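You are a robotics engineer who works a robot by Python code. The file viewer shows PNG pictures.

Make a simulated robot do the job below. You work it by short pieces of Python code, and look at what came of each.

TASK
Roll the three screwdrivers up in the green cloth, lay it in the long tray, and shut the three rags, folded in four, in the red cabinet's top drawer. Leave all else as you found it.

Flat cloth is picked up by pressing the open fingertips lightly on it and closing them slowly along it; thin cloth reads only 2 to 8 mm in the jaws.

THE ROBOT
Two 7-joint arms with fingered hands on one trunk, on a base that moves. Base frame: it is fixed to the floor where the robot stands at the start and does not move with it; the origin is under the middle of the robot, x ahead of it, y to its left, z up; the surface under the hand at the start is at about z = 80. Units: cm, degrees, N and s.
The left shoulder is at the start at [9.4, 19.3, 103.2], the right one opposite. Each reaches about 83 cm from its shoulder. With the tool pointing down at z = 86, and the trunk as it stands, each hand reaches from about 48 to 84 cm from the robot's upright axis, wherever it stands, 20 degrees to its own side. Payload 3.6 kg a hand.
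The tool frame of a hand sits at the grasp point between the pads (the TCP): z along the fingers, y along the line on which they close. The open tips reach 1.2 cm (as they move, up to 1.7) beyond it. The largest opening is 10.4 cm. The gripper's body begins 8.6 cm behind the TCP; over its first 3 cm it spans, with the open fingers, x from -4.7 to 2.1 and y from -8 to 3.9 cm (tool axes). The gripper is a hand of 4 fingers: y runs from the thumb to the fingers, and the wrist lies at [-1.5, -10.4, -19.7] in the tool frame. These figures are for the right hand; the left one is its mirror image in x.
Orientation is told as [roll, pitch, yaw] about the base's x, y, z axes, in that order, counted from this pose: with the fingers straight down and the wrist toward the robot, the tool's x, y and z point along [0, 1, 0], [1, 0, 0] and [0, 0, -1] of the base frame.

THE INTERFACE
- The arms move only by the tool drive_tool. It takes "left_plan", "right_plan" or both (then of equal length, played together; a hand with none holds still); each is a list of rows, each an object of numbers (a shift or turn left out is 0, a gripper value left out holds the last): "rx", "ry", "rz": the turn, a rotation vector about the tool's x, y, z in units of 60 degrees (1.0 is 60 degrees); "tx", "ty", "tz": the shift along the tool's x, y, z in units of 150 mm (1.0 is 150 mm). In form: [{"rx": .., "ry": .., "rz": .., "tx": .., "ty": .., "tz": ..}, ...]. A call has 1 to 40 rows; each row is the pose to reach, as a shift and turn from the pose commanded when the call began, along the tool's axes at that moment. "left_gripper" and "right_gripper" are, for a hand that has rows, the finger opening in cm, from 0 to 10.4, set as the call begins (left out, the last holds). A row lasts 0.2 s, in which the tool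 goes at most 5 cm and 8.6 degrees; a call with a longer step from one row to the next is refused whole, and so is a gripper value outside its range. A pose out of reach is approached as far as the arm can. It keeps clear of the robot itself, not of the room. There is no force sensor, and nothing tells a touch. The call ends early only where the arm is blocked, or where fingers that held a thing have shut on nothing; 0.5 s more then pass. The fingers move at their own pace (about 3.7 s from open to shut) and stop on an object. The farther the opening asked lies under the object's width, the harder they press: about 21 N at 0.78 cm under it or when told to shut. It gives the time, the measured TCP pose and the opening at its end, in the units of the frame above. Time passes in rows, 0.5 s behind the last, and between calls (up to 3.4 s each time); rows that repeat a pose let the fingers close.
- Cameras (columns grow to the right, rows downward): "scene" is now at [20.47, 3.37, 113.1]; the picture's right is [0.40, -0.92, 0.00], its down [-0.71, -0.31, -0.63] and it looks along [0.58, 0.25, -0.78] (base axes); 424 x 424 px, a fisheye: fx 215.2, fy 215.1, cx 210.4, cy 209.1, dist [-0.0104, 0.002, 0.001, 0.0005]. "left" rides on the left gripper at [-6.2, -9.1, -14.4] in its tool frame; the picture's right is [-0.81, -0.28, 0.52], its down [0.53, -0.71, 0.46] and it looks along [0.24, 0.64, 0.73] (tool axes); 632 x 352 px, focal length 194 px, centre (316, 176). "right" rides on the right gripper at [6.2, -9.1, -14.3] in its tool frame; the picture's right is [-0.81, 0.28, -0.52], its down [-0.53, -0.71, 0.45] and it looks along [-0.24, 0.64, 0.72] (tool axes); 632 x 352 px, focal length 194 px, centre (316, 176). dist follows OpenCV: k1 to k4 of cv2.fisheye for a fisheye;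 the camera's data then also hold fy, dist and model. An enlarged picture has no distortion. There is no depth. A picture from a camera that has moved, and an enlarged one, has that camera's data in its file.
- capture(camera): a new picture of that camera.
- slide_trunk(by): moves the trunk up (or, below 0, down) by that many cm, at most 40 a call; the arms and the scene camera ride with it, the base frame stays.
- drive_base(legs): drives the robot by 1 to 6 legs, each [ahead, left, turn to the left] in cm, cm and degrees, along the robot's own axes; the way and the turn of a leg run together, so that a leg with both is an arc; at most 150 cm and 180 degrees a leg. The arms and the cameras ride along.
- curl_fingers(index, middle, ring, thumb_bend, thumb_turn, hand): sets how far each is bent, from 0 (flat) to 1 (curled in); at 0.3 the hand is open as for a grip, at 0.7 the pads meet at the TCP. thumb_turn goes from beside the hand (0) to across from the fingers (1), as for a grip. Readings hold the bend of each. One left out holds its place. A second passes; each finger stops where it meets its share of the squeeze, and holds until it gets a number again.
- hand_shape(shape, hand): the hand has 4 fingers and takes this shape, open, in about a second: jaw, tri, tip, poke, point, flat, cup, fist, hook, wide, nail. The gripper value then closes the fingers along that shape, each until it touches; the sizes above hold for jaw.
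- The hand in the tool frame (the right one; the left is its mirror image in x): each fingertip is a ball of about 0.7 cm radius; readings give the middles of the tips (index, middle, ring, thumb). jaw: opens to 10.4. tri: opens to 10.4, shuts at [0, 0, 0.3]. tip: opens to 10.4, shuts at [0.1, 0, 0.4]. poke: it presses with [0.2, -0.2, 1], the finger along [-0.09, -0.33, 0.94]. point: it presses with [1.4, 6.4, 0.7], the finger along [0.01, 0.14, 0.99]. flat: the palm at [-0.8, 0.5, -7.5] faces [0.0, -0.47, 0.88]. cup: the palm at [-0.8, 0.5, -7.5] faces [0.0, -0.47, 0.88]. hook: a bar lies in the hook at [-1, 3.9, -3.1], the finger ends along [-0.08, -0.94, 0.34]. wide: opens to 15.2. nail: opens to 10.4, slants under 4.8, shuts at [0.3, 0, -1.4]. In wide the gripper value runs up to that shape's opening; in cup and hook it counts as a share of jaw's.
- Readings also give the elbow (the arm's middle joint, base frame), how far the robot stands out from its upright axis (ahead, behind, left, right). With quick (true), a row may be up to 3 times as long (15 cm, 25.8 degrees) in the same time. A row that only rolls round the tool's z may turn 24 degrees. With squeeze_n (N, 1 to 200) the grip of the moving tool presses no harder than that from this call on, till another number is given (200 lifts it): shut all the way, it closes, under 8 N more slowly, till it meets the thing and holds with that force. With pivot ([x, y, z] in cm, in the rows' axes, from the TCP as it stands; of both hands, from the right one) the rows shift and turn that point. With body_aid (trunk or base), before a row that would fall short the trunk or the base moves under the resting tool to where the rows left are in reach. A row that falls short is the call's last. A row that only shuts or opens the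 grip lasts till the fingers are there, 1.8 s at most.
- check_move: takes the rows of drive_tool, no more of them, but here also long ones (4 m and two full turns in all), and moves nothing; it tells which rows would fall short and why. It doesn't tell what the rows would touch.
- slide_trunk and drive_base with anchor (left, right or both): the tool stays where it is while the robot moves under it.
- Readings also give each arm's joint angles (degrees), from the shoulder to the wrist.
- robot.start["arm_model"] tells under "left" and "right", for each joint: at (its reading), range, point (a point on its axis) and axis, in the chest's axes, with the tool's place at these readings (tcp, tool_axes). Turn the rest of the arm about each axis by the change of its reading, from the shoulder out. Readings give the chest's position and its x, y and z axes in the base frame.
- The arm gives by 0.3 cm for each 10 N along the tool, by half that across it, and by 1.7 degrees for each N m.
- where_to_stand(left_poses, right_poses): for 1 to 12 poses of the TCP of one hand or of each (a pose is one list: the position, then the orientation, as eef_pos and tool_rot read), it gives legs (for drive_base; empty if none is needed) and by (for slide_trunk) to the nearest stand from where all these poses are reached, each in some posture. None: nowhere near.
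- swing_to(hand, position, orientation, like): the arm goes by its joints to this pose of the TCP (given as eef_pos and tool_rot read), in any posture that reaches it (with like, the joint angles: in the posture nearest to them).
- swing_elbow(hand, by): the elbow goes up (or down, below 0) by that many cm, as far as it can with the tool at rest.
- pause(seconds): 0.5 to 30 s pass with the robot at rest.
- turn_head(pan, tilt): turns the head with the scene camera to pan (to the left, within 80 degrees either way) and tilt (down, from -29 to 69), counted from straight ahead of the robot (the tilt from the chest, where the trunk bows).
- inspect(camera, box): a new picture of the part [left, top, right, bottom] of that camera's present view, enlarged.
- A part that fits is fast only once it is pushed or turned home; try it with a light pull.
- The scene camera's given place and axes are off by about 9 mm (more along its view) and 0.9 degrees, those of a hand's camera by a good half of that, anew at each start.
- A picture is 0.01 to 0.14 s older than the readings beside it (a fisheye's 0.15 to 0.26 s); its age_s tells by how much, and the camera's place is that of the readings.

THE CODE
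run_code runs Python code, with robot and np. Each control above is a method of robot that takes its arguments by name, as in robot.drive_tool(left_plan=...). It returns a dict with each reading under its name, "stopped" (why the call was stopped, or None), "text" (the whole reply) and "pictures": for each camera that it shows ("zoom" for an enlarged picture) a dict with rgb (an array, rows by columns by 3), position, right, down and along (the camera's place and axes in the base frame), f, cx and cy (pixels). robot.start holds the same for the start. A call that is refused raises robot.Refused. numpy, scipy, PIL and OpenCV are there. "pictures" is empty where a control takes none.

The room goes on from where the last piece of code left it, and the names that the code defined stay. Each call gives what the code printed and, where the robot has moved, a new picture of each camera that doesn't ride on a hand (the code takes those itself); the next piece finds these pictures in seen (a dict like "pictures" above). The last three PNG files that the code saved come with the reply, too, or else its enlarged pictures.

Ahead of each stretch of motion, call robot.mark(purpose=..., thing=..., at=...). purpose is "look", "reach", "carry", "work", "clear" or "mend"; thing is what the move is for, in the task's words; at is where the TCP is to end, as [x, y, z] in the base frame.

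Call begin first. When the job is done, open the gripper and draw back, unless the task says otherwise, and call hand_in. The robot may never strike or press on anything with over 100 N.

Request:
begin()

```text
The code runs in /workdir/runs/start0.
clock: 0.0
left_eef_pos: [31.48, 35.9, 72.3]
left_tool_rot: [0.1, -0.1, 0.0]
left_opening: 10.38
left_shape: jaw
left_bend: [0.3, 0.3, 0.3, 0.3, 0.97]
left_fingertips: [[-0.62, 5.83, 0.29], [1.1, 5.89, 0.42], [2.78, 6.03, -0.02], [-0.02, -5.88, 0.21]]
left_joint angles: [-21.3, 43.3, 45.2, 143.8, 49.8, -60.9, 16.5]
left_elbow: [-7.5, 42.2, 90.1]
right_eef_pos: [57.98, -4.45, 89.09]
right_tool_rot: [0.0, -0.1, 0.0]
right_opening: 10.38
right_shape: jaw
right_bend: [0.3, 0.3, 0.3, 0.3, 0.97]
right_fingertips: [[0.66, 5.82, 0.26], [-1.09, 5.89, 0.43], [-2.79, 5.83, -0.08], [-0.04, -5.93, 0.23]]
right_joint angles: [95.4, 13.3, -39.2, 106.1, 26.1, -113.6, 45.6]
right_elbow: [37.0, -24.7, 89.4]
trunk travel left (down, up): [-26.0, 27.6]
robot x, y, heading: [0.03, -0.25, -0.1]
stands out: [66.0, 29.0, 50.0, 31.0]
chest position: [7.78, 0.0, 104.41]
chest axes: [[0.8065, 0.0, -0.5913], [0.0, 1.0, 0.0], [0.5913, 0.0, 0.8065]]
head pan, tilt: [23.6, 50.9]
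at 0 s; pictures: scene
```

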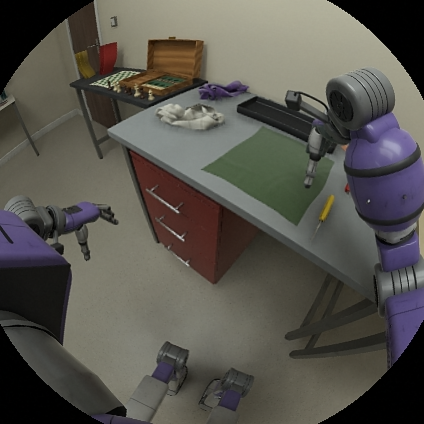

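```python
import numpy as np, cv2
from PIL import Image
s=robot.start
print(s.keys())
print(s['text'])
print(s['arm_model'])
print({k:v for k,v in s['pictures']['scene'].items() if k!='rgb'})
r=robot.capture(camera='right'); Image.fromarray(r['pictures']['right']['rgb']).save('r.png')
l=robot.capture(camera='left'); Image.fromarray(l['pictures']['left']['rgb']).save('l.png')
z=robot.inspect(camera='scene',box=[90,40,390,300])
print({k:v for k,v in z['pictures']['zoom'].items() if k!='rgb'}, z['pictures']['zoom']['rgb'].shape)
Image.fromarray(z['pictures']['zoom']['rgb']).save('z.png')
```

```text
dict_keys(['stopped', 'text', 'clock', 'left_eef_pos', 'left_tool_rot', 'left_opening', 'left_shape', 'left_bend', 'left_fingertips', 'left_joint angles', 'left_elbow', 'right_eef_pos', 'right_tool_rot', 'right_opening', 'right_shape', 'right_bend', 'right_fingertips', 'right_joint angles', 'right_elbow', 'trunk travel left (down, up)', 'robot x, y, heading', 'stands out', 'chest position', 'chest axes', 'head pan, tilt', 'pictures', 'arm_model'])
clock: 0.0
left_eef_pos: [31.48, 35.9, 72.3]
left_tool_rot: [0.1, -0.1, 0.0]
left_opening: 10.38
left_shape: jaw
left_bend: [0.3, 0.3, 0.3, 0.3, 0.97]
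left_fingertips: [[-0.62, 5.83, 0.29], [1.1, 5.89, 0.42], [2.78, 6.03, -0.02], [-0.02, -5.88, 0.21]]
left_joint angles: [-21.3, 43.3, 45.2, 143.8, 49.8, -60.9, 16.5]
left_elbow: [-7.5, 42.2, 90.1]
right_eef_pos: [57.98, -4.45, 89.09]
right_tool_rot: [0.0, -0.1, 0.0]
right_opening: 10.38
right_shape: jaw
right_bend: [0.3, 0.3, 0.3, 0.3, 0.97]
right_fingertips: [[0.66, 5.82, 0.26], [-1.09, 5.89, 0.43], [-2.79, 5.83, -0.08], [-0.04, -5.93, 0.23]]
right_joint angles: [95.4, 13.3, -39.2, 106.1, 26.1, -113.6, 45.6]
right_elbow: [37.0, -24.7, 89.4]
trunk travel left (down, up): [-26.0, 27.6]
robot x, y, heading: [0.03, -0.25, -0.1]
stands out: [66.0, 29.0, 50.0, 31.0]
chest position: [7.78, 0.0, 104.41]
chest axes: [[0.8065, 0.0, -0.5913], [0.0, 1.0, 0.0], [0.5913, 0.0, 0.8065]]
head pan, tilt: [23.6, 50.9]
{'left': {'at': [-21.35, 43.34, 45.17, 143.82, 49.77, -60.94, 16.54], 'range': [[-66.0, 170.0], [-23.0, 147.0], [-147.0, 147.0], [2.0, 144.0], [-164.0, 164.0], [-115.0, 115.0], [-172.0, 172.0]], 'point': [[2.0, 12.46, 0.0], [2.0, 19.26, 0.0], [-0.48, 25.69, -6.34], [-3.83, 42.18, -20.56], [4.18, 42.28, -15.15], [18.01, 37.39, -2.17], [23.28, 37.39, -3.75]], 'axis': [[0.0, -1.0, 0.0], [0.9314, 0.0, -0.364], [0.2648, -0.6864, 0.6773], [0.4844, -0.5127, -0.7089], [-0.706, 0.2495, -0.6628], [-0.0816, -0.9583, -0.2738], [-0.9579, -0.0005, 0.2872]], 'slides': [False, False, False, False, False, False, False], 'tcp': [38.11, 35.9, -11.88], 'tool_axes': [[-0.0001, 1.0, 0.0012], [0.8058, -0.0006, 0.5921], [0.5921, 0.0011, -0.8058]]}, 'right': {'at': [95.4, 13.34, -39.22, 106.15, 26.11, -113.62, 45.61], 'range': [[-66.0, 170.0], [-23.0, 147.0], [-147.0, 147.0], [2.0, 144.0], [-164.0, 164.0], [-115.0, 115.0], [-172.0, 172.0]], 'point': [[2.0, -12.46, 0.0], [2.0, -19.26, 0.0], [11.07, -21.42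, 0.86], [32.43, -24.66, 5.15], [33.36, -18.77, 12.75], [29.45, -5.94, 27.02], [34.72, -5.94, 25.45]], 'axis': [[0.0, -1.0, 0.0], [0.0941, 0.0, -0.9956], [0.9687, -0.2307, 0.0916], [-0.2374, -0.7538, 0.6127], [-0.2, 0.6551, 0.7286], [0.2051, -0.6991, 0.6849], [0.958, 0.0, -0.2869]], 'slides': [False, False, False, False, False, False, False], 'tcp': [49.55, -4.45, 17.32], 'tool_axes': [[-0.0001, 1.0, -0.0006], [0.8056, 0.0005, 0.5924], [0.5924, -0.0004, -0.8056]]}}
{'position': array([ 20.47,   3.37, 113.1 ]), 'right': array([ 0.3997, -0.9166,  0.    ]), 'down': array([-0.7117, -0.3104, -0.6302]), 'along': array([ 0.5776,  0.2519, -0.7765]), 'f': 215.2, 'cx': 210.4, 'cy': 209.1, 'fy': 215.1, 'dist': array([-0.0104,  0.002 ,  0.001 ,  0.0005]), 'model': 'fisheye', 'age_s': 0.186}
{'position': array([ 20.47,   3.37, 113.1 ]), 'right': array([ 0.3997, -0.9166,  0.    ]), 'down': array([-0.7117, -0.3104, -0.6302]), 'along': array([ 0.5776,  0.2519, -0.7765]), 'f': 141.7, 'cx': 120.0, 'cy': 303.6, 'age_s': 0.186} (424, 424, 3)
at 0 s; pictures: r.png, l.png, z.png
```

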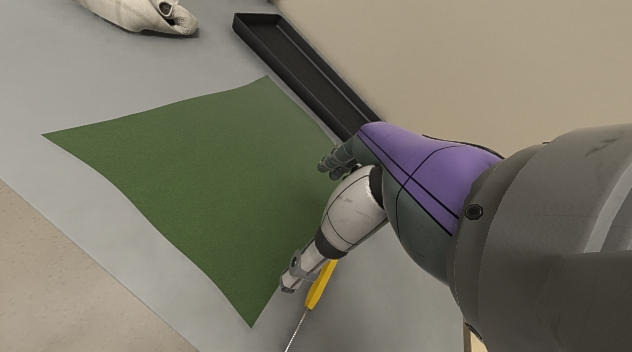

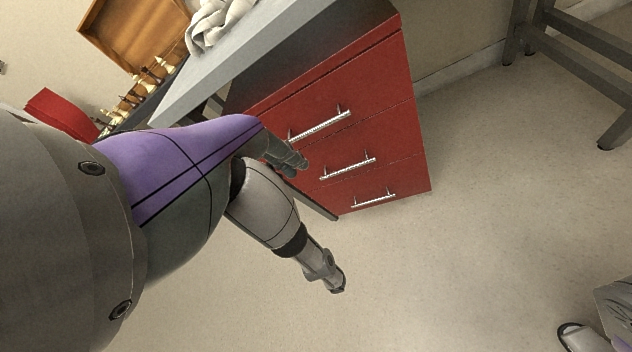

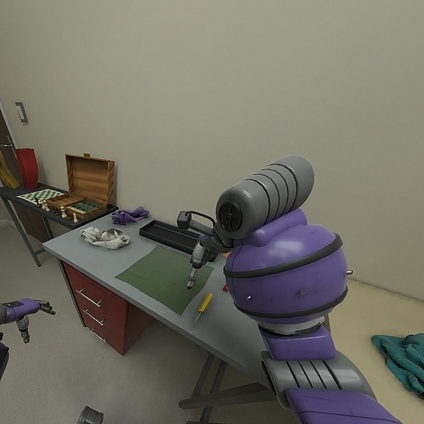

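```python
def zoom(cam,box,name,size=None):
    z=robot.inspect(camera=cam,box=box)['pictures']['zoom']
    im=Image.fromarray(z['rgb'])
    if size: im=im.resize((int(im.width*size),int(im.height*size)),Image.LANCZOS)
    im.save(name); return z
z1=zoom('scene',[140,60,260,180],'z1.png',2)
z2=zoom('scene',[220,80,380,240],'z2.png',2)
z3=zoom('scene',[110,140,260,290],'z3.png',2)
for z in (z1,z2,z3): print({k:v for k,v in z.items() if k!='rgb'})
```

```text
{'position': array([ 20.47,   3.37, 113.1 ]), 'right': array([ 0.3997, -0.9166,  0.    ]), 'down': array([-0.7117, -0.3104, -0.6302]), 'along': array([ 0.5776,  0.2519, -0.7765]), 'f': 572.3, 'cx': 249.0, 'cy': 501.9, 'age_s': 0.186}
{'position': array([ 20.47,   3.37, 113.1 ]), 'right': array([ 0.3997, -0.9166,  0.    ]), 'down': array([-0.7117, -0.3104, -0.6302]), 'along': array([ 0.5776,  0.2519, -0.7765]), 'f': 357.3, 'cx': -16.3, 'cy': 346.1, 'age_s': 0.186}
{'position': array([ 20.47,   3.37, 113.1 ]), 'right': array([ 0.3997, -0.9166,  0.    ]), 'down': array([-0.7117, -0.3104, -0.6302]), 'along': array([ 0.5776,  0.2519, -0.7765]), 'f': 534.9, 'cx': 288.5, 'cy': 193.4, 'age_s': 0.186}
at 0 s; pictures: z1.png, z2.png, z3.png
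```

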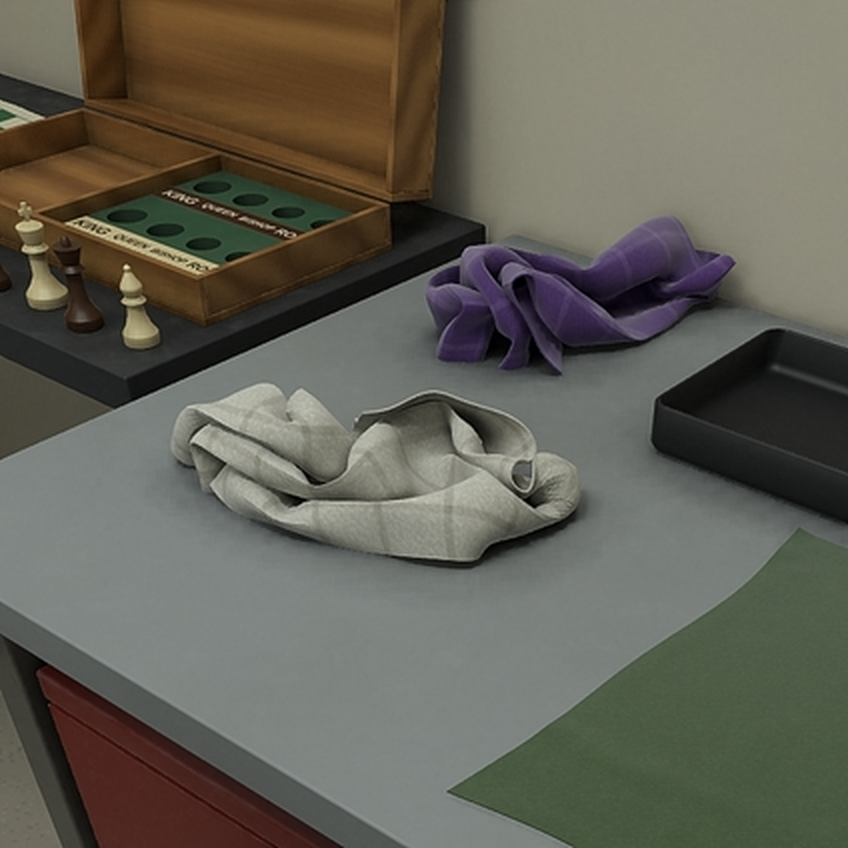

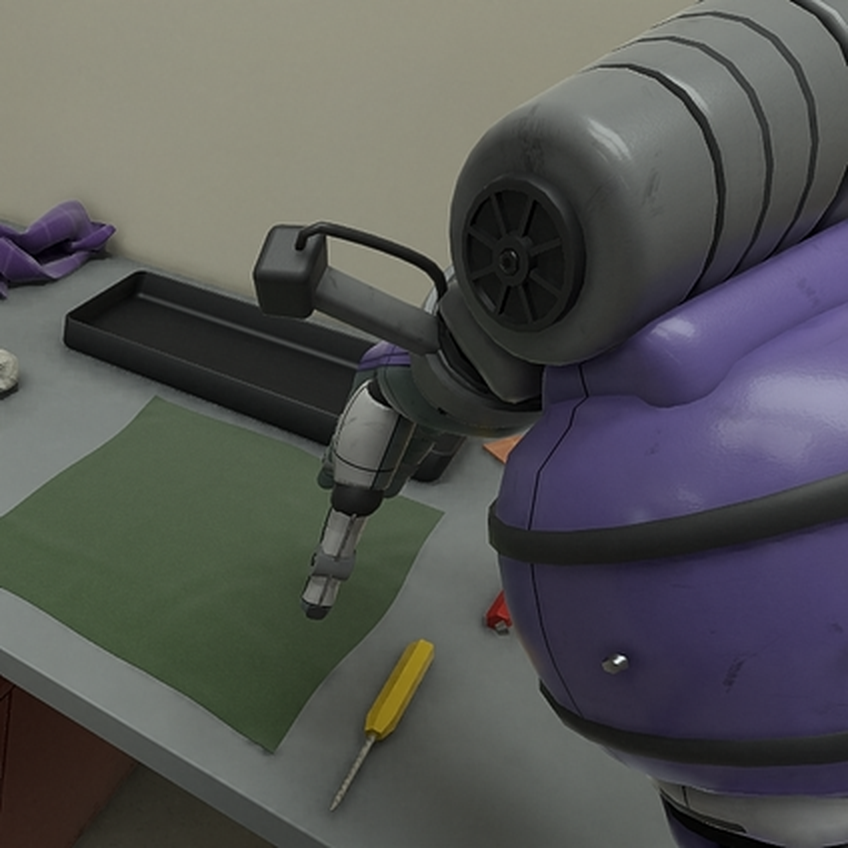

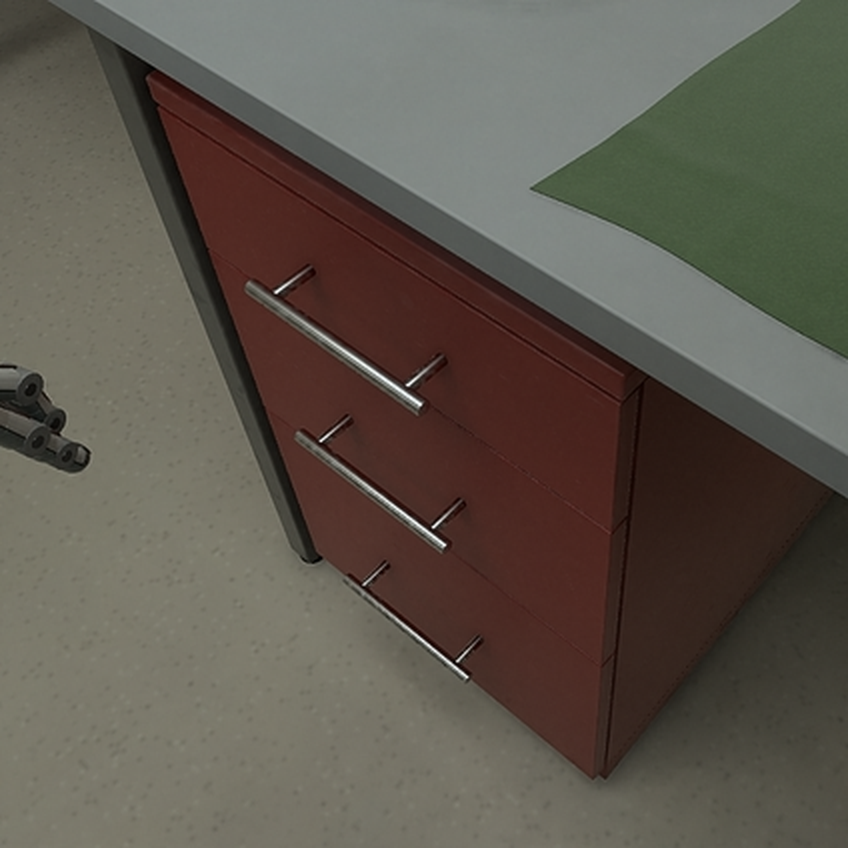

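```python
from scipy.spatial.transform import Rotation as Rot, Slerp
def ray(p,u,v):
    if p.get('model')=='fisheye':
        K=np.array([[p['f'],0,p['cx']],[0,p['fy'],p['cy']],[0,0,1.]])
        x=(u-p['cx'])/p['f']; y=(v-p['cy'])/p['fy']; td=np.hypot(x,y); th=td
        k=p['dist']
        for _ in range(10): th=td/(1+k[0]*th**2+k[1]*th**4+k[2]*th**6+k[3]*th**8)
        d=np.array([0,0,1.]) if td<1e-9 else np.array([np.sin(th)*x/td,np.sin(th)*y/td,np.cos(th)])
    else:
        d=np.array([(u-p['cx'])/p['f'],(v-p['cy'])/p['f'],1.])
    w=d[0]*p['right']+d[1]*p['down']+d[2]*p['along']
    return w/np.linalg.norm(w)
def bp(p,u,v,z=80.,sc=1):
    if sc!=1: u=(u+.5)/sc-.5; v=(v+.5)/sc-.5
    w=ray(p,u,v); t=(z-p['position'][2])/w[2]; return p['position']+t*w
def proj(p,X):
    X=np.atleast_2d(np.array(X,float))-p['position']
    c=np.stack([X@p['right'],X@p['down'],X@p['along']],-1)
    if p.get('model')=='fisheye':
        r=np.hypot(c[:,0],c[:,1])+1e-9; th=np.arctan2(r,c[:,2]); k=p['dist']
        td=th*(1+k[0]*th**2+k[1]*th**4+k[2]*th**6+k[3]*th**8)
        return np.stack([p['cx']+p['f']*td*c[:,0]/r,p['cy']+p['fy']*td*c[:,1]/r],-1)
    zz=np.where(c[:,2]>1e-3,c[:,2],np.nan)
    return np.stack([p['cx']+p['f']*c[:,0]/zz,p['cy']+p['f']*c[:,1]/zz],-1)
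def tri(obs):
    A=np.zeros((3,3));b=np.zeros(3);L=[]
    for o in obs:
        p,u,v=o[:3]; sc=o[3] if len(o)>3 else 1
        w=ray(p,(u+.5)/sc-.5,(v+.5)/sc-.5); M=np.eye(3)-np.outer(w,w); A+=M; b+=M@p['position']; L.append((M,p['position']))
    X=np.linalg.solve(A,b); return X.round(2),[round(float(np.linalg.norm(M@(X-c))),2) for M,c in L]
np.set_printoptions(precision=2,suppress=True)
R0=r['pictures']['right']; L0=l['pictures']['left']; S0=s['pictures']['scene']
print('cloth near-left',tri([(z1,447,791,2),(R0,41,134)]))
print('cloth far-left',tri([(z1,800,528,2),(R0,267,75)]))
print('cloth near-right',tri([(z2,273,753,2),(R0,251,328)]))
print('cloth far-right',bp(z2,444,513,80,2))
print('yellow',bp(z2,333,810,80.3,2),bp(z2,373,733,81,2),bp(z2,424,645,81,2))
print('handle ends',tri([(z3,249,286,2),(L0,288,142)]),tri([(z3,423,408,2),(L0,349,113)]))
print('handle2 ends',tri([(z3,299,435,2),(L0,320,178)]),tri([(z3,447,546,2),(L0,375,159)]))
print('cab corner',tri([(z3,622,400,2),(L0,402,28)]))
print('table edge',bp(z3,60,0,80,2),bp(z3,848,445,80,2),bp(z1,0,600,80,2),bp(z2,330,845,80,2))
robot.mark(purpose='look',thing='screwdrivers and third rag',at=[57.98,-4.45,89.09])
o=robot.turn_head(pan=-35,tilt=40)
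print(o['text'])
```

```text
cloth near-left (array([56.65, 21.36, 78.2 ]), [0.55, 0.55])
cloth far-left (array([93.85, 13.51, 74.22]), [0.45, 0.45])
cloth near-right (array([48.64, -4.39, 79.61]), [1.07, 1.07])
cloth far-right [ 75.25 -11.67  80.  ]
yellow [45.26 -6.6  80.3 ] [50.67 -7.9  81.  ] [ 58.94 -10.28  81.  ]
handle ends (array([55.72, 41.1 , 63.81]), [0.81, 0.81]) (array([52.63, 27.36, 62.58]), [0.27, 0.27])
handle2 ends (array([56.64, 42.39, 46.76]), [0.29, 0.29]) (array([52.53, 27.47, 46.4 ]), [0.4, 0.4])
cab corner (array([52.86, 14.91, 69.42]), [0.24, 0.24])
table edge [59.22 52.12 80.  ] [46.62  3.51 80.  ] [59.61 48.83 80.  ] [43.31 -6.76 80.  ]
clock: 1.7
left_eef_pos: [31.48, 35.9, 72.3]
left_tool_rot: [0.1, -0.1, 0.0]
left_opening: 10.38
left_shape: jaw
left_bend: [0.3, 0.3, 0.3, 0.3, 0.97]
left_fingertips: [[-0.62, 5.83, 0.29], [1.1, 5.89, 0.42], [2.78, 6.03, -0.02], [-0.02, -5.88, 0.21]]
left_joint angles: [-21.3, 43.3, 45.2, 143.8, 49.8, -60.9, 16.5]
left_elbow: [-7.5, 42.2, 90.1]
right_eef_pos: [57.98, -4.45, 89.09]
right_tool_rot: [0.0, -0.1, 0.0]
right_opening: 10.38
right_shape: jaw
right_bend: [0.3, 0.3, 0.3, 0.3, 0.97]
right_fingertips: [[0.66, 5.82, 0.26], [-1.09, 5.89, 0.43], [-2.79, 5.83, -0.08], [-0.04, -5.93, 0.23]]
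right_joint angles: [95.4, 13.3, -39.2, 106.1, 26.1, -113.6, 45.6]
right_elbow: [37.0, -24.7, 89.4]
trunk travel left (down, up): [-26.0, 27.6]
robot x, y, heading: [0.03, -0.25, -0.1]
stands out: [66.0, 29.0, 50.0, 31.0]
chest position: [7.78, 0.0, 104.41]
chest axes: [[0.8065, 0.0, -0.5913], [0.0, 1.0, 0.0], [0.5913, 0.0, 0.8065]]
head pan, tilt: [-35.0, 40.0]
at 2 s; pictures: scene
```

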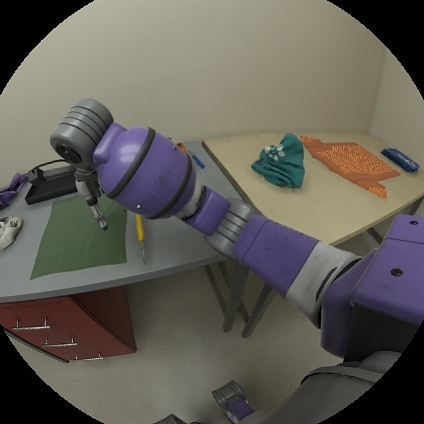

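```python
S1=seen['scene']
z4=zoom('scene',[150,110,250,210],'z1.png',2)
z5=zoom('scene',[240,110,420,240],'z2.png',2)
z6=zoom('scene',[10,150,170,310],'z3.png',2)
```

```text
at 2 s; pictures: z1.png, z2.png, z3.png
```

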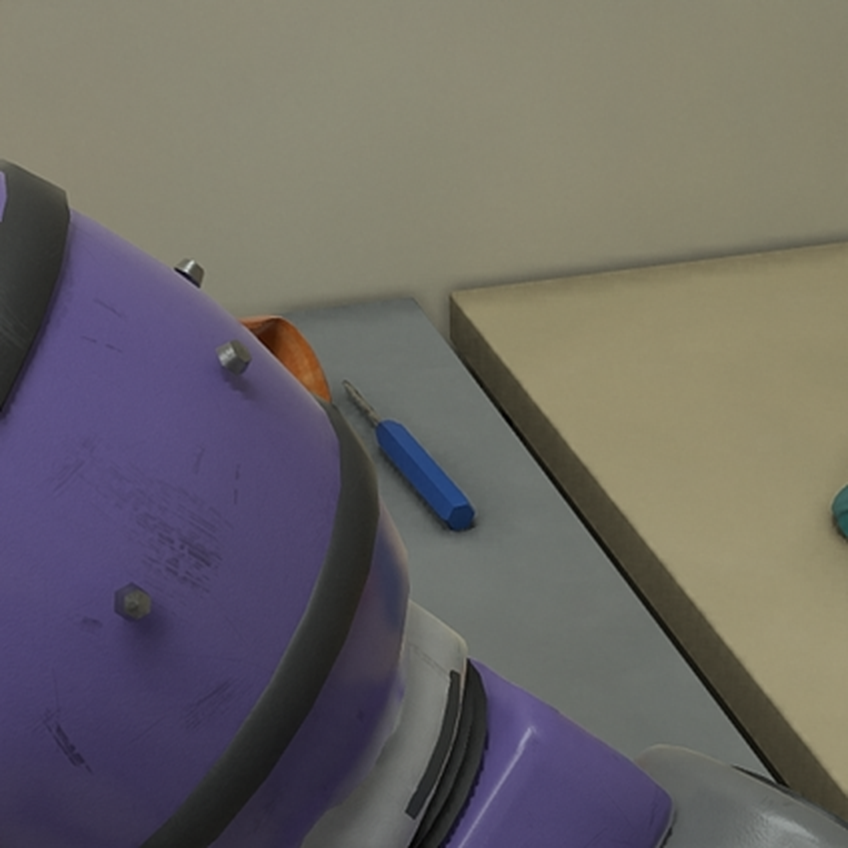

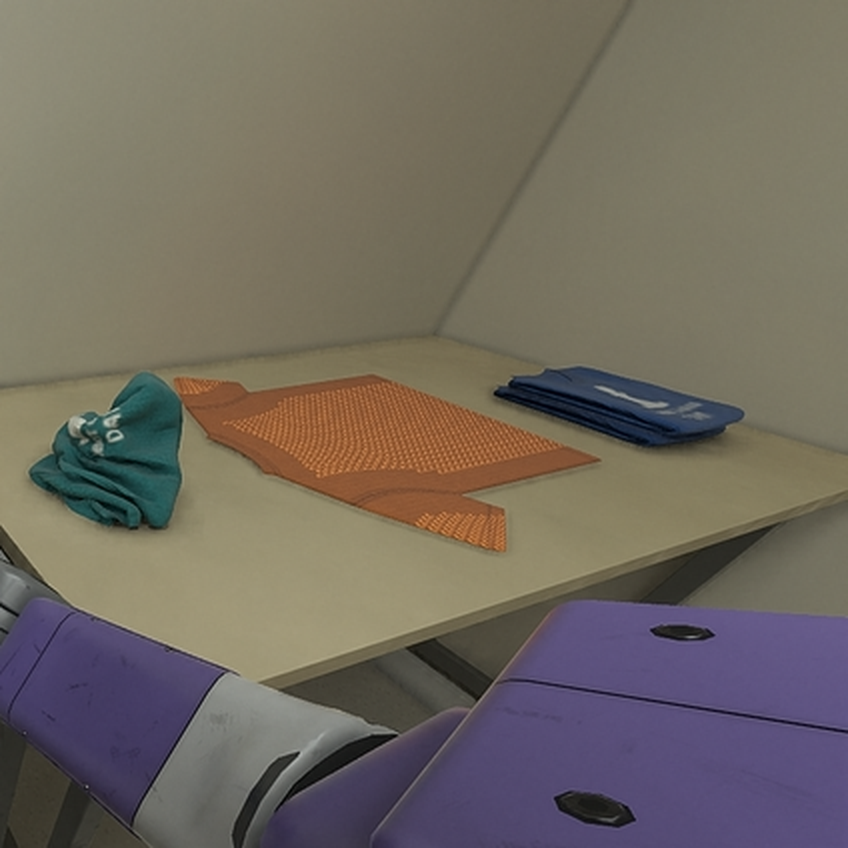

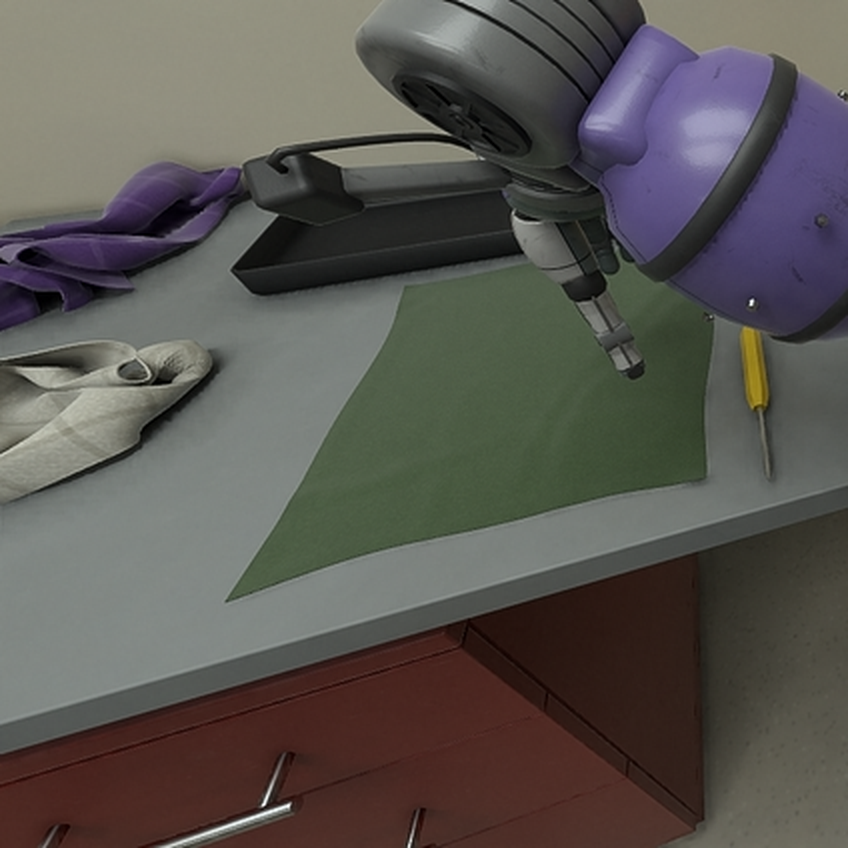

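```python
E=[bp(z3,60,0,80,2),bp(z3,848,445,80,2),bp(z1,0,600,80,2),bp(z2,330,845,80,2),bp(z6,0,722,80,2),bp(z6,848,487,80,2)]
print(np.array(E))
def B(X,h=-16):
    c,s_=np.cos(np.radians(h)),np.sin(np.radians(h)); X=np.array(X,float)
    return np.array([c*X[0]+s_*X[1],-s_*X[0]+c*X[1],X[2]])
for n,X in dict(e1=E[0],e2=E[1],e3=E[2],e4=E[3],e5=E[4],e6=E[5],
  far_right=bp(z4,412,297,80,2),right_edge=bp(z4,760,775,80,2),blue_tip=bp(z4,346,381,80.5,2),blue_end=bp(z4,461,515,81,2),
  far_left=bp(z1,510,236,80,2),left_edge=bp(z1,0,458,80,2),
  g_nl=bp(z1,447,791,80,2),g_fl=bp(z1,800,528,80,2),g_nr=bp(z2,273,753,80,2),g_fr=bp(z2,444,513,80,2),
  g_nl2=bp(z6,226,602,80,2),g_fl2=bp(z6,404,286,80,2),g_nr2=bp(z6,707,480,80,2),
  g_nlR=bp(R0,41,134),g_flR=bp(R0,267,75),g_nrR=bp(R0,251,328),
  tray_nl=bp(z1,655,447,80,2),tray_nr=bp(z2,435,483,80,2),
  white_l=bp(z1,175,460,80,2),white_r=bp(z1,578,515,80,2),purple_l=bp(z1,440,362,80,2),purple_r=bp(z1,735,290,80,2),red=bp(z2,500,625,81,2),orange=bp(z2,485,447,80,2)).items(): print(n,X,B(X))
print(robot.where_to_stand(right_poses=[[70,-40,82,0,0,-16],[50,-8,82,0,0,-16]])['text'])
```

```text
[[ 59.22  52.12  80.  ]
 [ 46.62   3.51  80.  ]
 [ 59.61  48.83  80.  ]
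 [ 43.31  -6.76  80.  ]
 [ 55.99  27.26  80.  ]
 [ 44.32 -12.67  80.  ]]
e1 [59.22 52.12 80.  ] [42.56 66.43 80.  ]
e2 [46.62  3.51 80.  ] [43.85 16.22 80.  ]
e3 [59.61 48.83 80.  ] [43.84 63.37 80.  ]
e4 [43.31 -6.76 80.  ] [43.49  5.44 80.  ]
e5 [55.99 27.26 80.  ] [46.31 41.64 80.  ]
e6 [ 44.32 -12.67  80.  ] [46.1   0.04 80.  ]
far_right [ 95.72 -51.17  80.  ] [106.12 -22.8   80.  ]
right_edge [ 52.59 -38.25  80.  ] [ 61.1  -22.27  80.  ]
blue_tip [ 87.52 -42.21  80.5 ] [ 95.77 -16.45  80.5 ]
blue_end [ 72.37 -38.93  81.  ] [ 80.29 -17.48  81.  ]
far_left [119.67  45.61  80.  ] [102.46  76.82  80.  ]
left_edge [72.18 58.98 80.  ] [53.13 76.59 80.  ]
g_nl [55.24 21.   80.  ] [47.31 35.41 80.  ]
g_fl [83.49 12.36 80.  ] [76.85 34.89 80.  ]
g_nr [47.93 -3.24 80.  ] [46.96 10.1  80.  ]
g_fr [ 75.25 -11.67  80.  ] [75.55  9.53 80.  ]
g_nl2 [57.52 19.25 80.  ] [49.99 34.36 80.  ]
g_fl2 [87.01 10.96 80.  ] [80.62 34.52 80.  ]
g_nr2 [50.13 -5.3  80.  ] [49.65  8.72 80.  ]
g_nlR [55.89 19.34 80.  ] [48.39 34.   80.  ]
g_flR [84.49 10.84 80.  ] [78.22 33.71 80.  ]
g_nrR [48.78 -5.38 80.  ] [48.37  8.28 80.  ]
tray_nl [89.45 22.94 80.  ] [79.66 46.71 80.  ]
tray_nr [ 79.09 -10.96  80.  ] [79.05 11.26 80.  ]
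white_l [76.22 49.09 80.  ] [59.74 68.19 80.  ]
white_r [79.84 24.32 80.  ] [70.05 45.38 80.  ]
purple_l [95.35 40.39 80.  ] [80.52 65.11 80.  ]
purple_r [115.86  25.5   80.  ] [104.34  56.45  80.  ]
red [ 62.68 -14.6   81.  ] [64.28  3.25 81.  ]
orange [ 86.19 -14.64  80.  ] [86.89  9.68 80.  ]
legs: [[7.5, 0.0, 0.0]]
by: 0.0
at 2 s; pictures: scene
```

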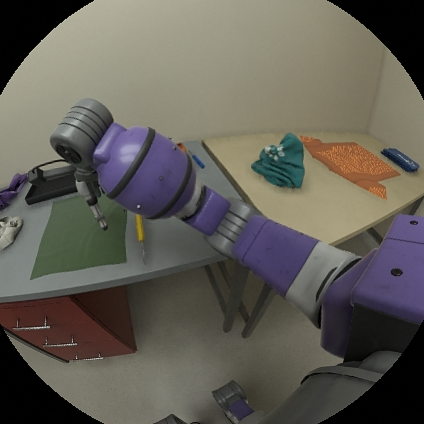

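```python
robot.mark(purpose='reach',thing='screwdrivers',at=[58,-4.5,109])
o=robot.slide_trunk(by=20)
print(o['text'])
```

```text
clock: 4.6
left_eef_pos: [31.5, 35.93, 92.24]
left_tool_rot: [0.0, -0.1, 0.0]
left_opening: 10.38
left_shape: jaw
left_bend: [0.3, 0.3, 0.3, 0.3, 0.97]
left_fingertips: [[-0.62, 5.83, 0.29], [1.1, 5.89, 0.42], [2.78, 6.03, -0.02], [-0.02, -5.88, 0.21]]
left_joint angles: [-20.1, 45.0, 36.9, 139.2, 48.3, -68.9, 16.0]
left_elbow: [-6.9, 42.6, 106.1]
right_eef_pos: [58.0, -4.39, 108.93]
right_tool_rot: [0.1, 0.0, 0.0]
right_opening: 10.38
right_shape: jaw
right_bend: [0.3, 0.3, 0.3, 0.3, 0.97]
right_fingertips: [[0.66, 5.82, 0.26], [-1.09, 5.89, 0.43], [-2.79, 5.83, -0.08], [-0.04, -5.93, 0.23]]
right_joint angles: [79.1, 4.8, -30.2, 95.8, 15.0, -110.4, 32.8]
right_elbow: [32.9, -20.4, 108.3]
trunk travel left (down, up): [-46.0, 7.6]
robot x, y, heading: [0.03, -0.25, -0.1]
stands out: [66.0, 26.0, 50.0, 27.0]
chest position: [3.49, 0.01, 123.89]
chest axes: [[0.9274, 0.0, -0.374], [0.0, 1.0, -0.0001], [0.374, 0.0, 0.9274]]
head pan, tilt: [-35.0, 40.0]
at 5 s; pictures: scene
```

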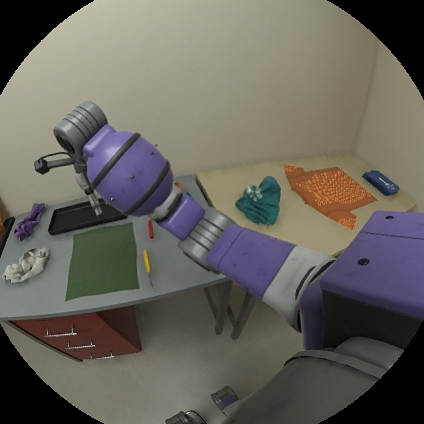

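```python
S2=seen['scene']; print({k:v for k,v in S2.items() if k!='rgb'})
z7=zoom('scene',[40,190,180,330],'z1.png',2)
R1=robot.capture(camera='right')['pictures']['right']; L1=robot.capture(camera='left')['pictures']['left']
def save(p,name,sc=1):
    im=Image.fromarray(p['rgb'] if isinstance(p,dict) else p)
    if sc!=1: im=im.resize((int(im.width*sc),int(im.height*sc)),Image.LANCZOS)
    im.save(name)
save(R1,'r.png',2); save(L1,'l.png',2)
```

```text
{'position': array([ 14.82,  -5.43, 135.35]), 'right': array([-0.57, -0.82,  0.  ]), 'down': array([-0.53,  0.37, -0.77]), 'along': array([ 0.63, -0.44, -0.64]), 'f': 215.2, 'cx': 210.4, 'cy': 209.1, 'fy': 215.1, 'dist': array([-0.01,  0.  ,  0.  ,  0.  ]), 'model': 'fisheye', 'age_s': 0.208}
at 5 s; pictures: z1.png, r.png, l.png
```

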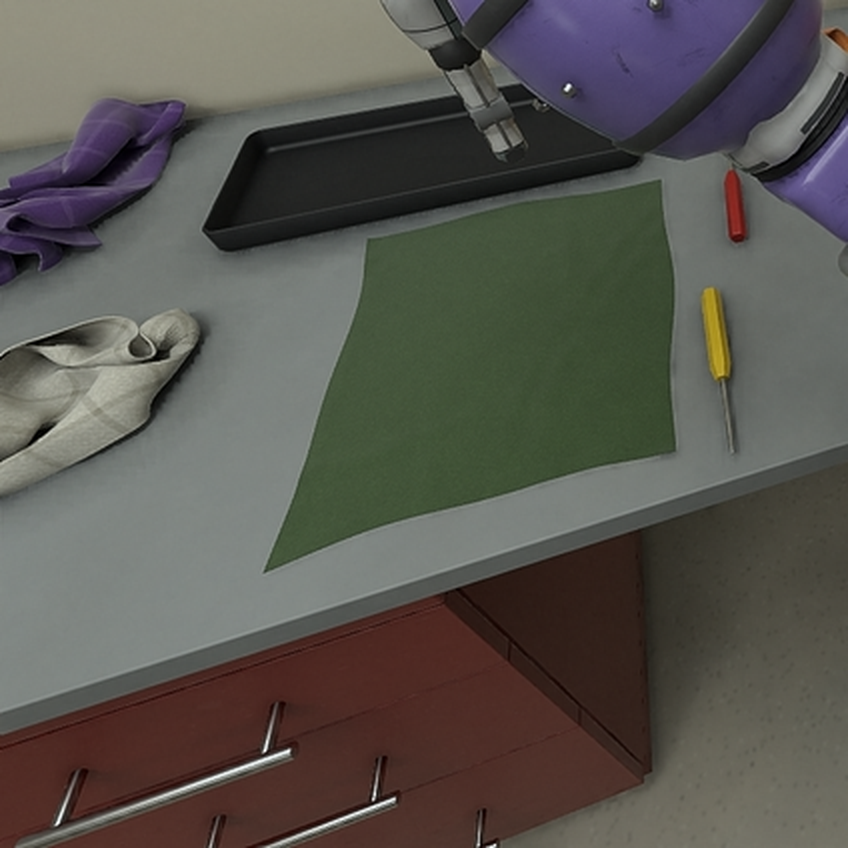

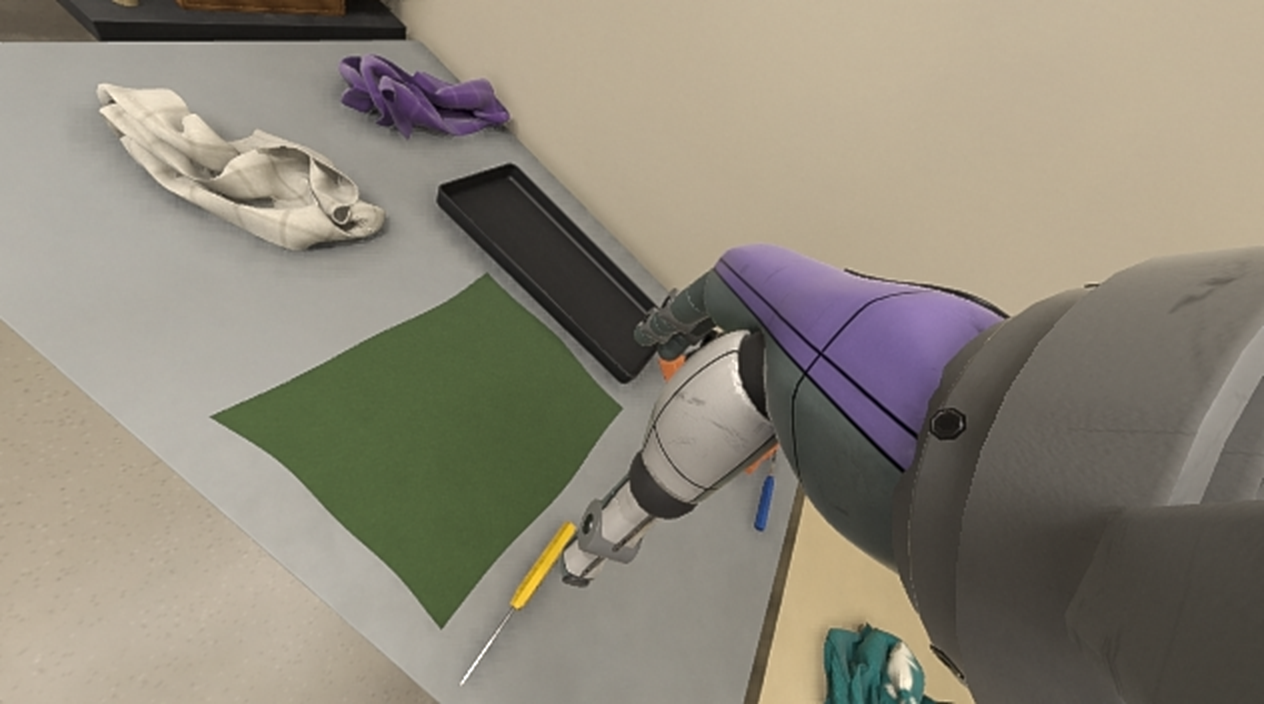

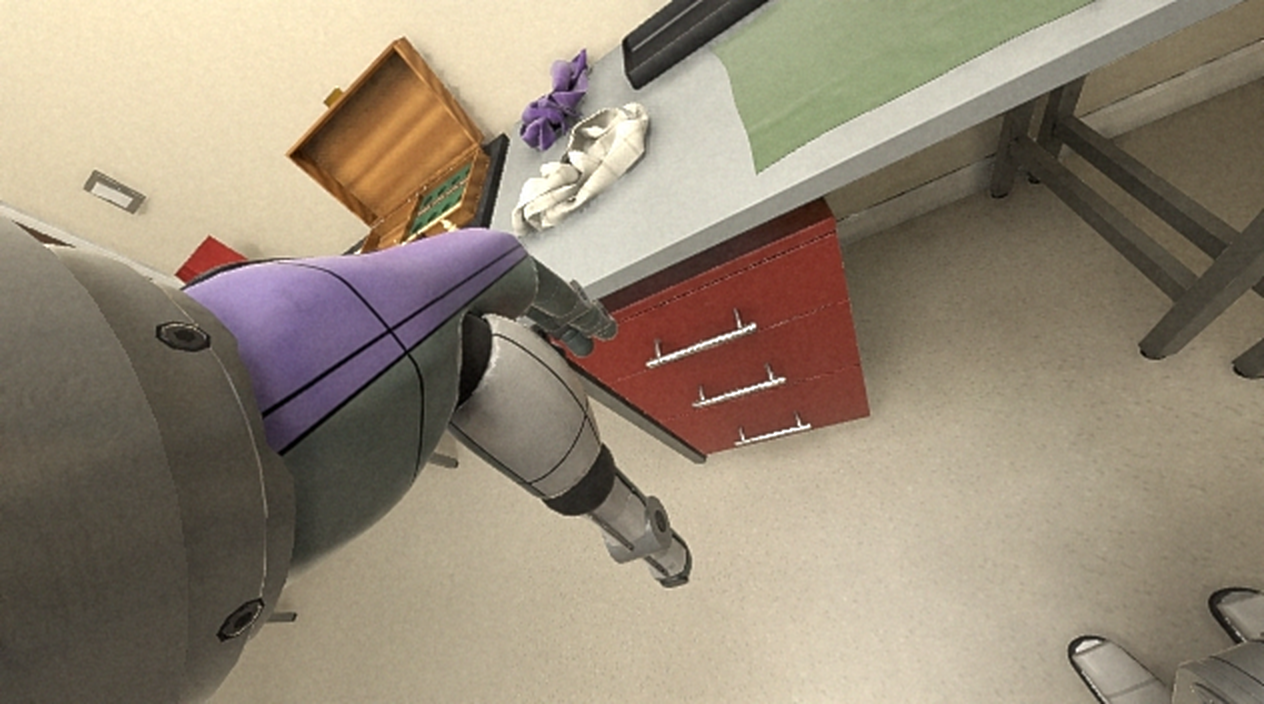

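```python
from scipy.optimize import least_squares
CAL={'scene':np.zeros(6),'left':np.zeros(6),'right':np.zeros(6)}
def corr(p,c):
    M=np.stack([p['right'],p['down'],p['along']],1)
    q=dict(p); q['position']=p['position']+M@c[:3]
    M2=M@Rot.from_rotvec(np.radians(c[3:])).as_matrix()
    q['right'],q['down'],q['along']=M2[:,0],M2[:,1],M2[:,2]; return q
OBS=[ # name, cam, pic, u, v, scale
('gnl','scene',z1,447,791,2),('gnl','scene',z3,529,189,2),('gnl','scene',z6,226,602,2),('gnl','scene',z7,263,573,2),('gnl','right',R0,41,134,1),('gnl','right',R1,210,416,2),('gnl','left',L1,757,174,2),
('gfl','scene',z1,800,528,2),('gfl','scene',z2,157,396,2),('gfl','scene',z6,404,286,2),('gfl','scene',z7,367,239,2),('gfl','right',R0,267,75,1),('gfl','right',R1,487,273,2),('gfl','left',L1,712,47,2),
('gnr','scene',z2,273,753,2),('gnr','scene',z6,707,480,2),('gnr','scene',z7,676,451,2),('gnr','right',R0,251,328,1),('gnr','right',R1,442,629,2),
('gfr','scene',z2,444,513,2),('gfr','scene',z7,661,180,2),('gfr','right',R1,622,408,2),
('ytip','scene',z2,333,810,2),('ytip','scene',z6,771,478,2),('ytip','scene',z7,733,453,2),('ytip','right',R1,461,685,2),
('h1l','scene',z3,249,286,2),('h1l','left',L0,288,142,1),('h1l','left',L1,648,364,2),('h1l','scene',z7,18,843,2),
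('h1r','scene',z3,423,408,2),('h1r','left',L0,349,113,1),('h1r','left',L1,755,326,2),('h1r','scene',z7,294,752,2),('h1r','scene',z6,295,806,2),
('h2r','scene',z3,447,546,2),('h2r','left',L0,375,159,1),('h2r','left',L1,784,379,2),('h2r','scene',z7,396,800,2),
('cabb','scene',z3,594,779,2),('cabb','left',L0,431,191,1),('cabb','left',L1,870,416,2),('cabb','scene',z7,643,782,2),('cabb','scene',z6,695,829,2),
]
def bundle(OBS,flat=('gnl','gfl','gnr','gfr')):
    names=sorted({o[0] for o in OBS}); cams=['scene','left','right']
    X0=[tri([(o[2],o[3],o[4],o[5]) for o in OBS if o[0]==n])[0] for n in names]
    x0=np.concatenate([np.zeros(18),[80],np.ravel(X0)])
    def f(x):
        res=[]
        for n,c,p,u,v,sc in OBS:
            q=corr(p,x[6*cams.index(c):6*cams.index(c)+6]); X=x[19+3*names.index(n):][:3]
            uv=proj(q,X)[0]; res+=list((uv-np.array([(u+.5)/sc-.5,(v+.5)/sc-.5]))/0.7)
        for i,c in enumerate(cams):
            k=.6 if c=='scene' else .33
            res+=list(x[6*i:6*i+6]/k)
        for n in flat: res.append((x[19+3*names.index(n)+2]-x[18])/0.1)
        return np.array(res)
    so=least_squares(f,x0,loss='soft_l1'); x=so.x
    cov=np.linalg.inv(so.jac.T@so.jac); sd=np.sqrt(np.diag(cov))
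    print('z',x[18],sd[18],'rms',np.sqrt(np.mean(f(x)[:2*len(OBS)]**2))*.7)
    for i,c in enumerate(cams): print(c,x[6*i:6*i+6],sd[6*i:6*i+6])
    P={n:x[19+3*i:22+3*i] for i,n in enumerate(names)}
    return {c:x[6*i:6*i+6] for i,c in enumerate(cams)},P,f(x)
CAL,P,res=bundle(OBS)
for n in P: print(n,P[n],B(P[n]))
print(res[:2*len(OBS)].reshape(-1,2).round(1).tolist())
for p,c,pts in [(z3,'scene',[(60,0),(848,445)]),(z6,'scene',[(0,722),(848,487)]),(z7,'scene',[(0,708),(848,444)]),(R1,'right',[(0,320),(440,703)])]:
    e=[bp(corr(p,CAL[c]),u,v,80,2) for u,v in pts]; d=e[0]-e[1]; print(np.degrees(np.arctan2(d[0],d[1])),B(e[0]),B(e[1]))
```

```text
z 79.85726343781333 0.36886284853903406 rms 0.691285492418974
scene [ 1.35 -0.1  -1.95 -0.61  0.47 -0.53] [0.16 0.25 0.24 0.09 0.19 0.2 ]
left [ 0.37  0.52  0.11  0.03  0.21 -0.03] [0.32 0.38 0.28 0.23 0.26 0.25]
right [ 0.38  0.06 -0.28 -0.24 -0.09  0.15] [0.27 0.23 0.3  0.22 0.22 0.24]
cabb [55.63 13.91  1.51] [49.64 28.71  1.51]
gfl [85.03 10.62 79.9 ] [78.81 33.64 79.9 ]
gfr [ 77.44 -14.53  79.85] [78.44  7.38 79.85]
gnl [55.91 19.51 79.8 ] [48.37 34.16 79.8 ]
gnr [48.57 -5.75 79.87] [48.27  7.86 79.87]
h1l [58.5  42.58 60.76] [44.5  57.06 60.76]
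h1r [54.4  26.86 59.91] [44.88 40.81 59.91]
h2r [54.53 26.97 42.01] [44.98 40.95 42.01]
ytip [45.72 -9.21 80.43] [46.49  3.75 80.43]
[[0.5, 0.2], [0.8, -0.6], [-1.8, 0.7], [0.2, -0.4], [0.3, 0.2], [-1.0, 0.3], [-0.0, 0.1], [-0.6, 0.4], [-1.0, -0.2], [0.3, 0.1], [0.6, -0.3], [0.6, -0.4], [0.3, -0.7], [0.7, 0.2], [-0.2, 0.8], [-0.3, -0.9], [0.4, -0.0], [0.0, -0.4], [-0.5, 0.3], [-0.2, -0.2], [0.0, -0.1], [0.3, 0.4], [-0.1, -0.0], [-0.9, 0.5], [1.1, -0.7], [0.1, 0.2], [1.5, -1.3], [-6.9, 1.5], [1.5, -1.4], [0.4, 2.6], [0.3, 0.4], [0.4, 0.2], [0.4, 0.3], [-0.7, -0.9], [-0.3, 0.1], [-0.6, 0.7], [-0.5, -0.1], [0.2, -0.2], [-0.1, -0.7], [0.1, -0.4], [-0.1, -0.2], [-0.3, -0.4], [0.3, -0.0], [0.3, 1.0]]
13.705814705473106 [42.84 65.23 80.  ] [44.88 14.26 80.  ]
15.981199627600414 [44.48 41.26 80.  ] [44.5  -1.09 80.  ]
15.908981809892593 [44.59 46.26 80.  ] [44.67 -4.29 80.  ]
15.525921325736512 [44.52 47.86 80.  ] [44.88  4.23 80.  ]
at 5 s; pictures: none, as the robot has not moved
```

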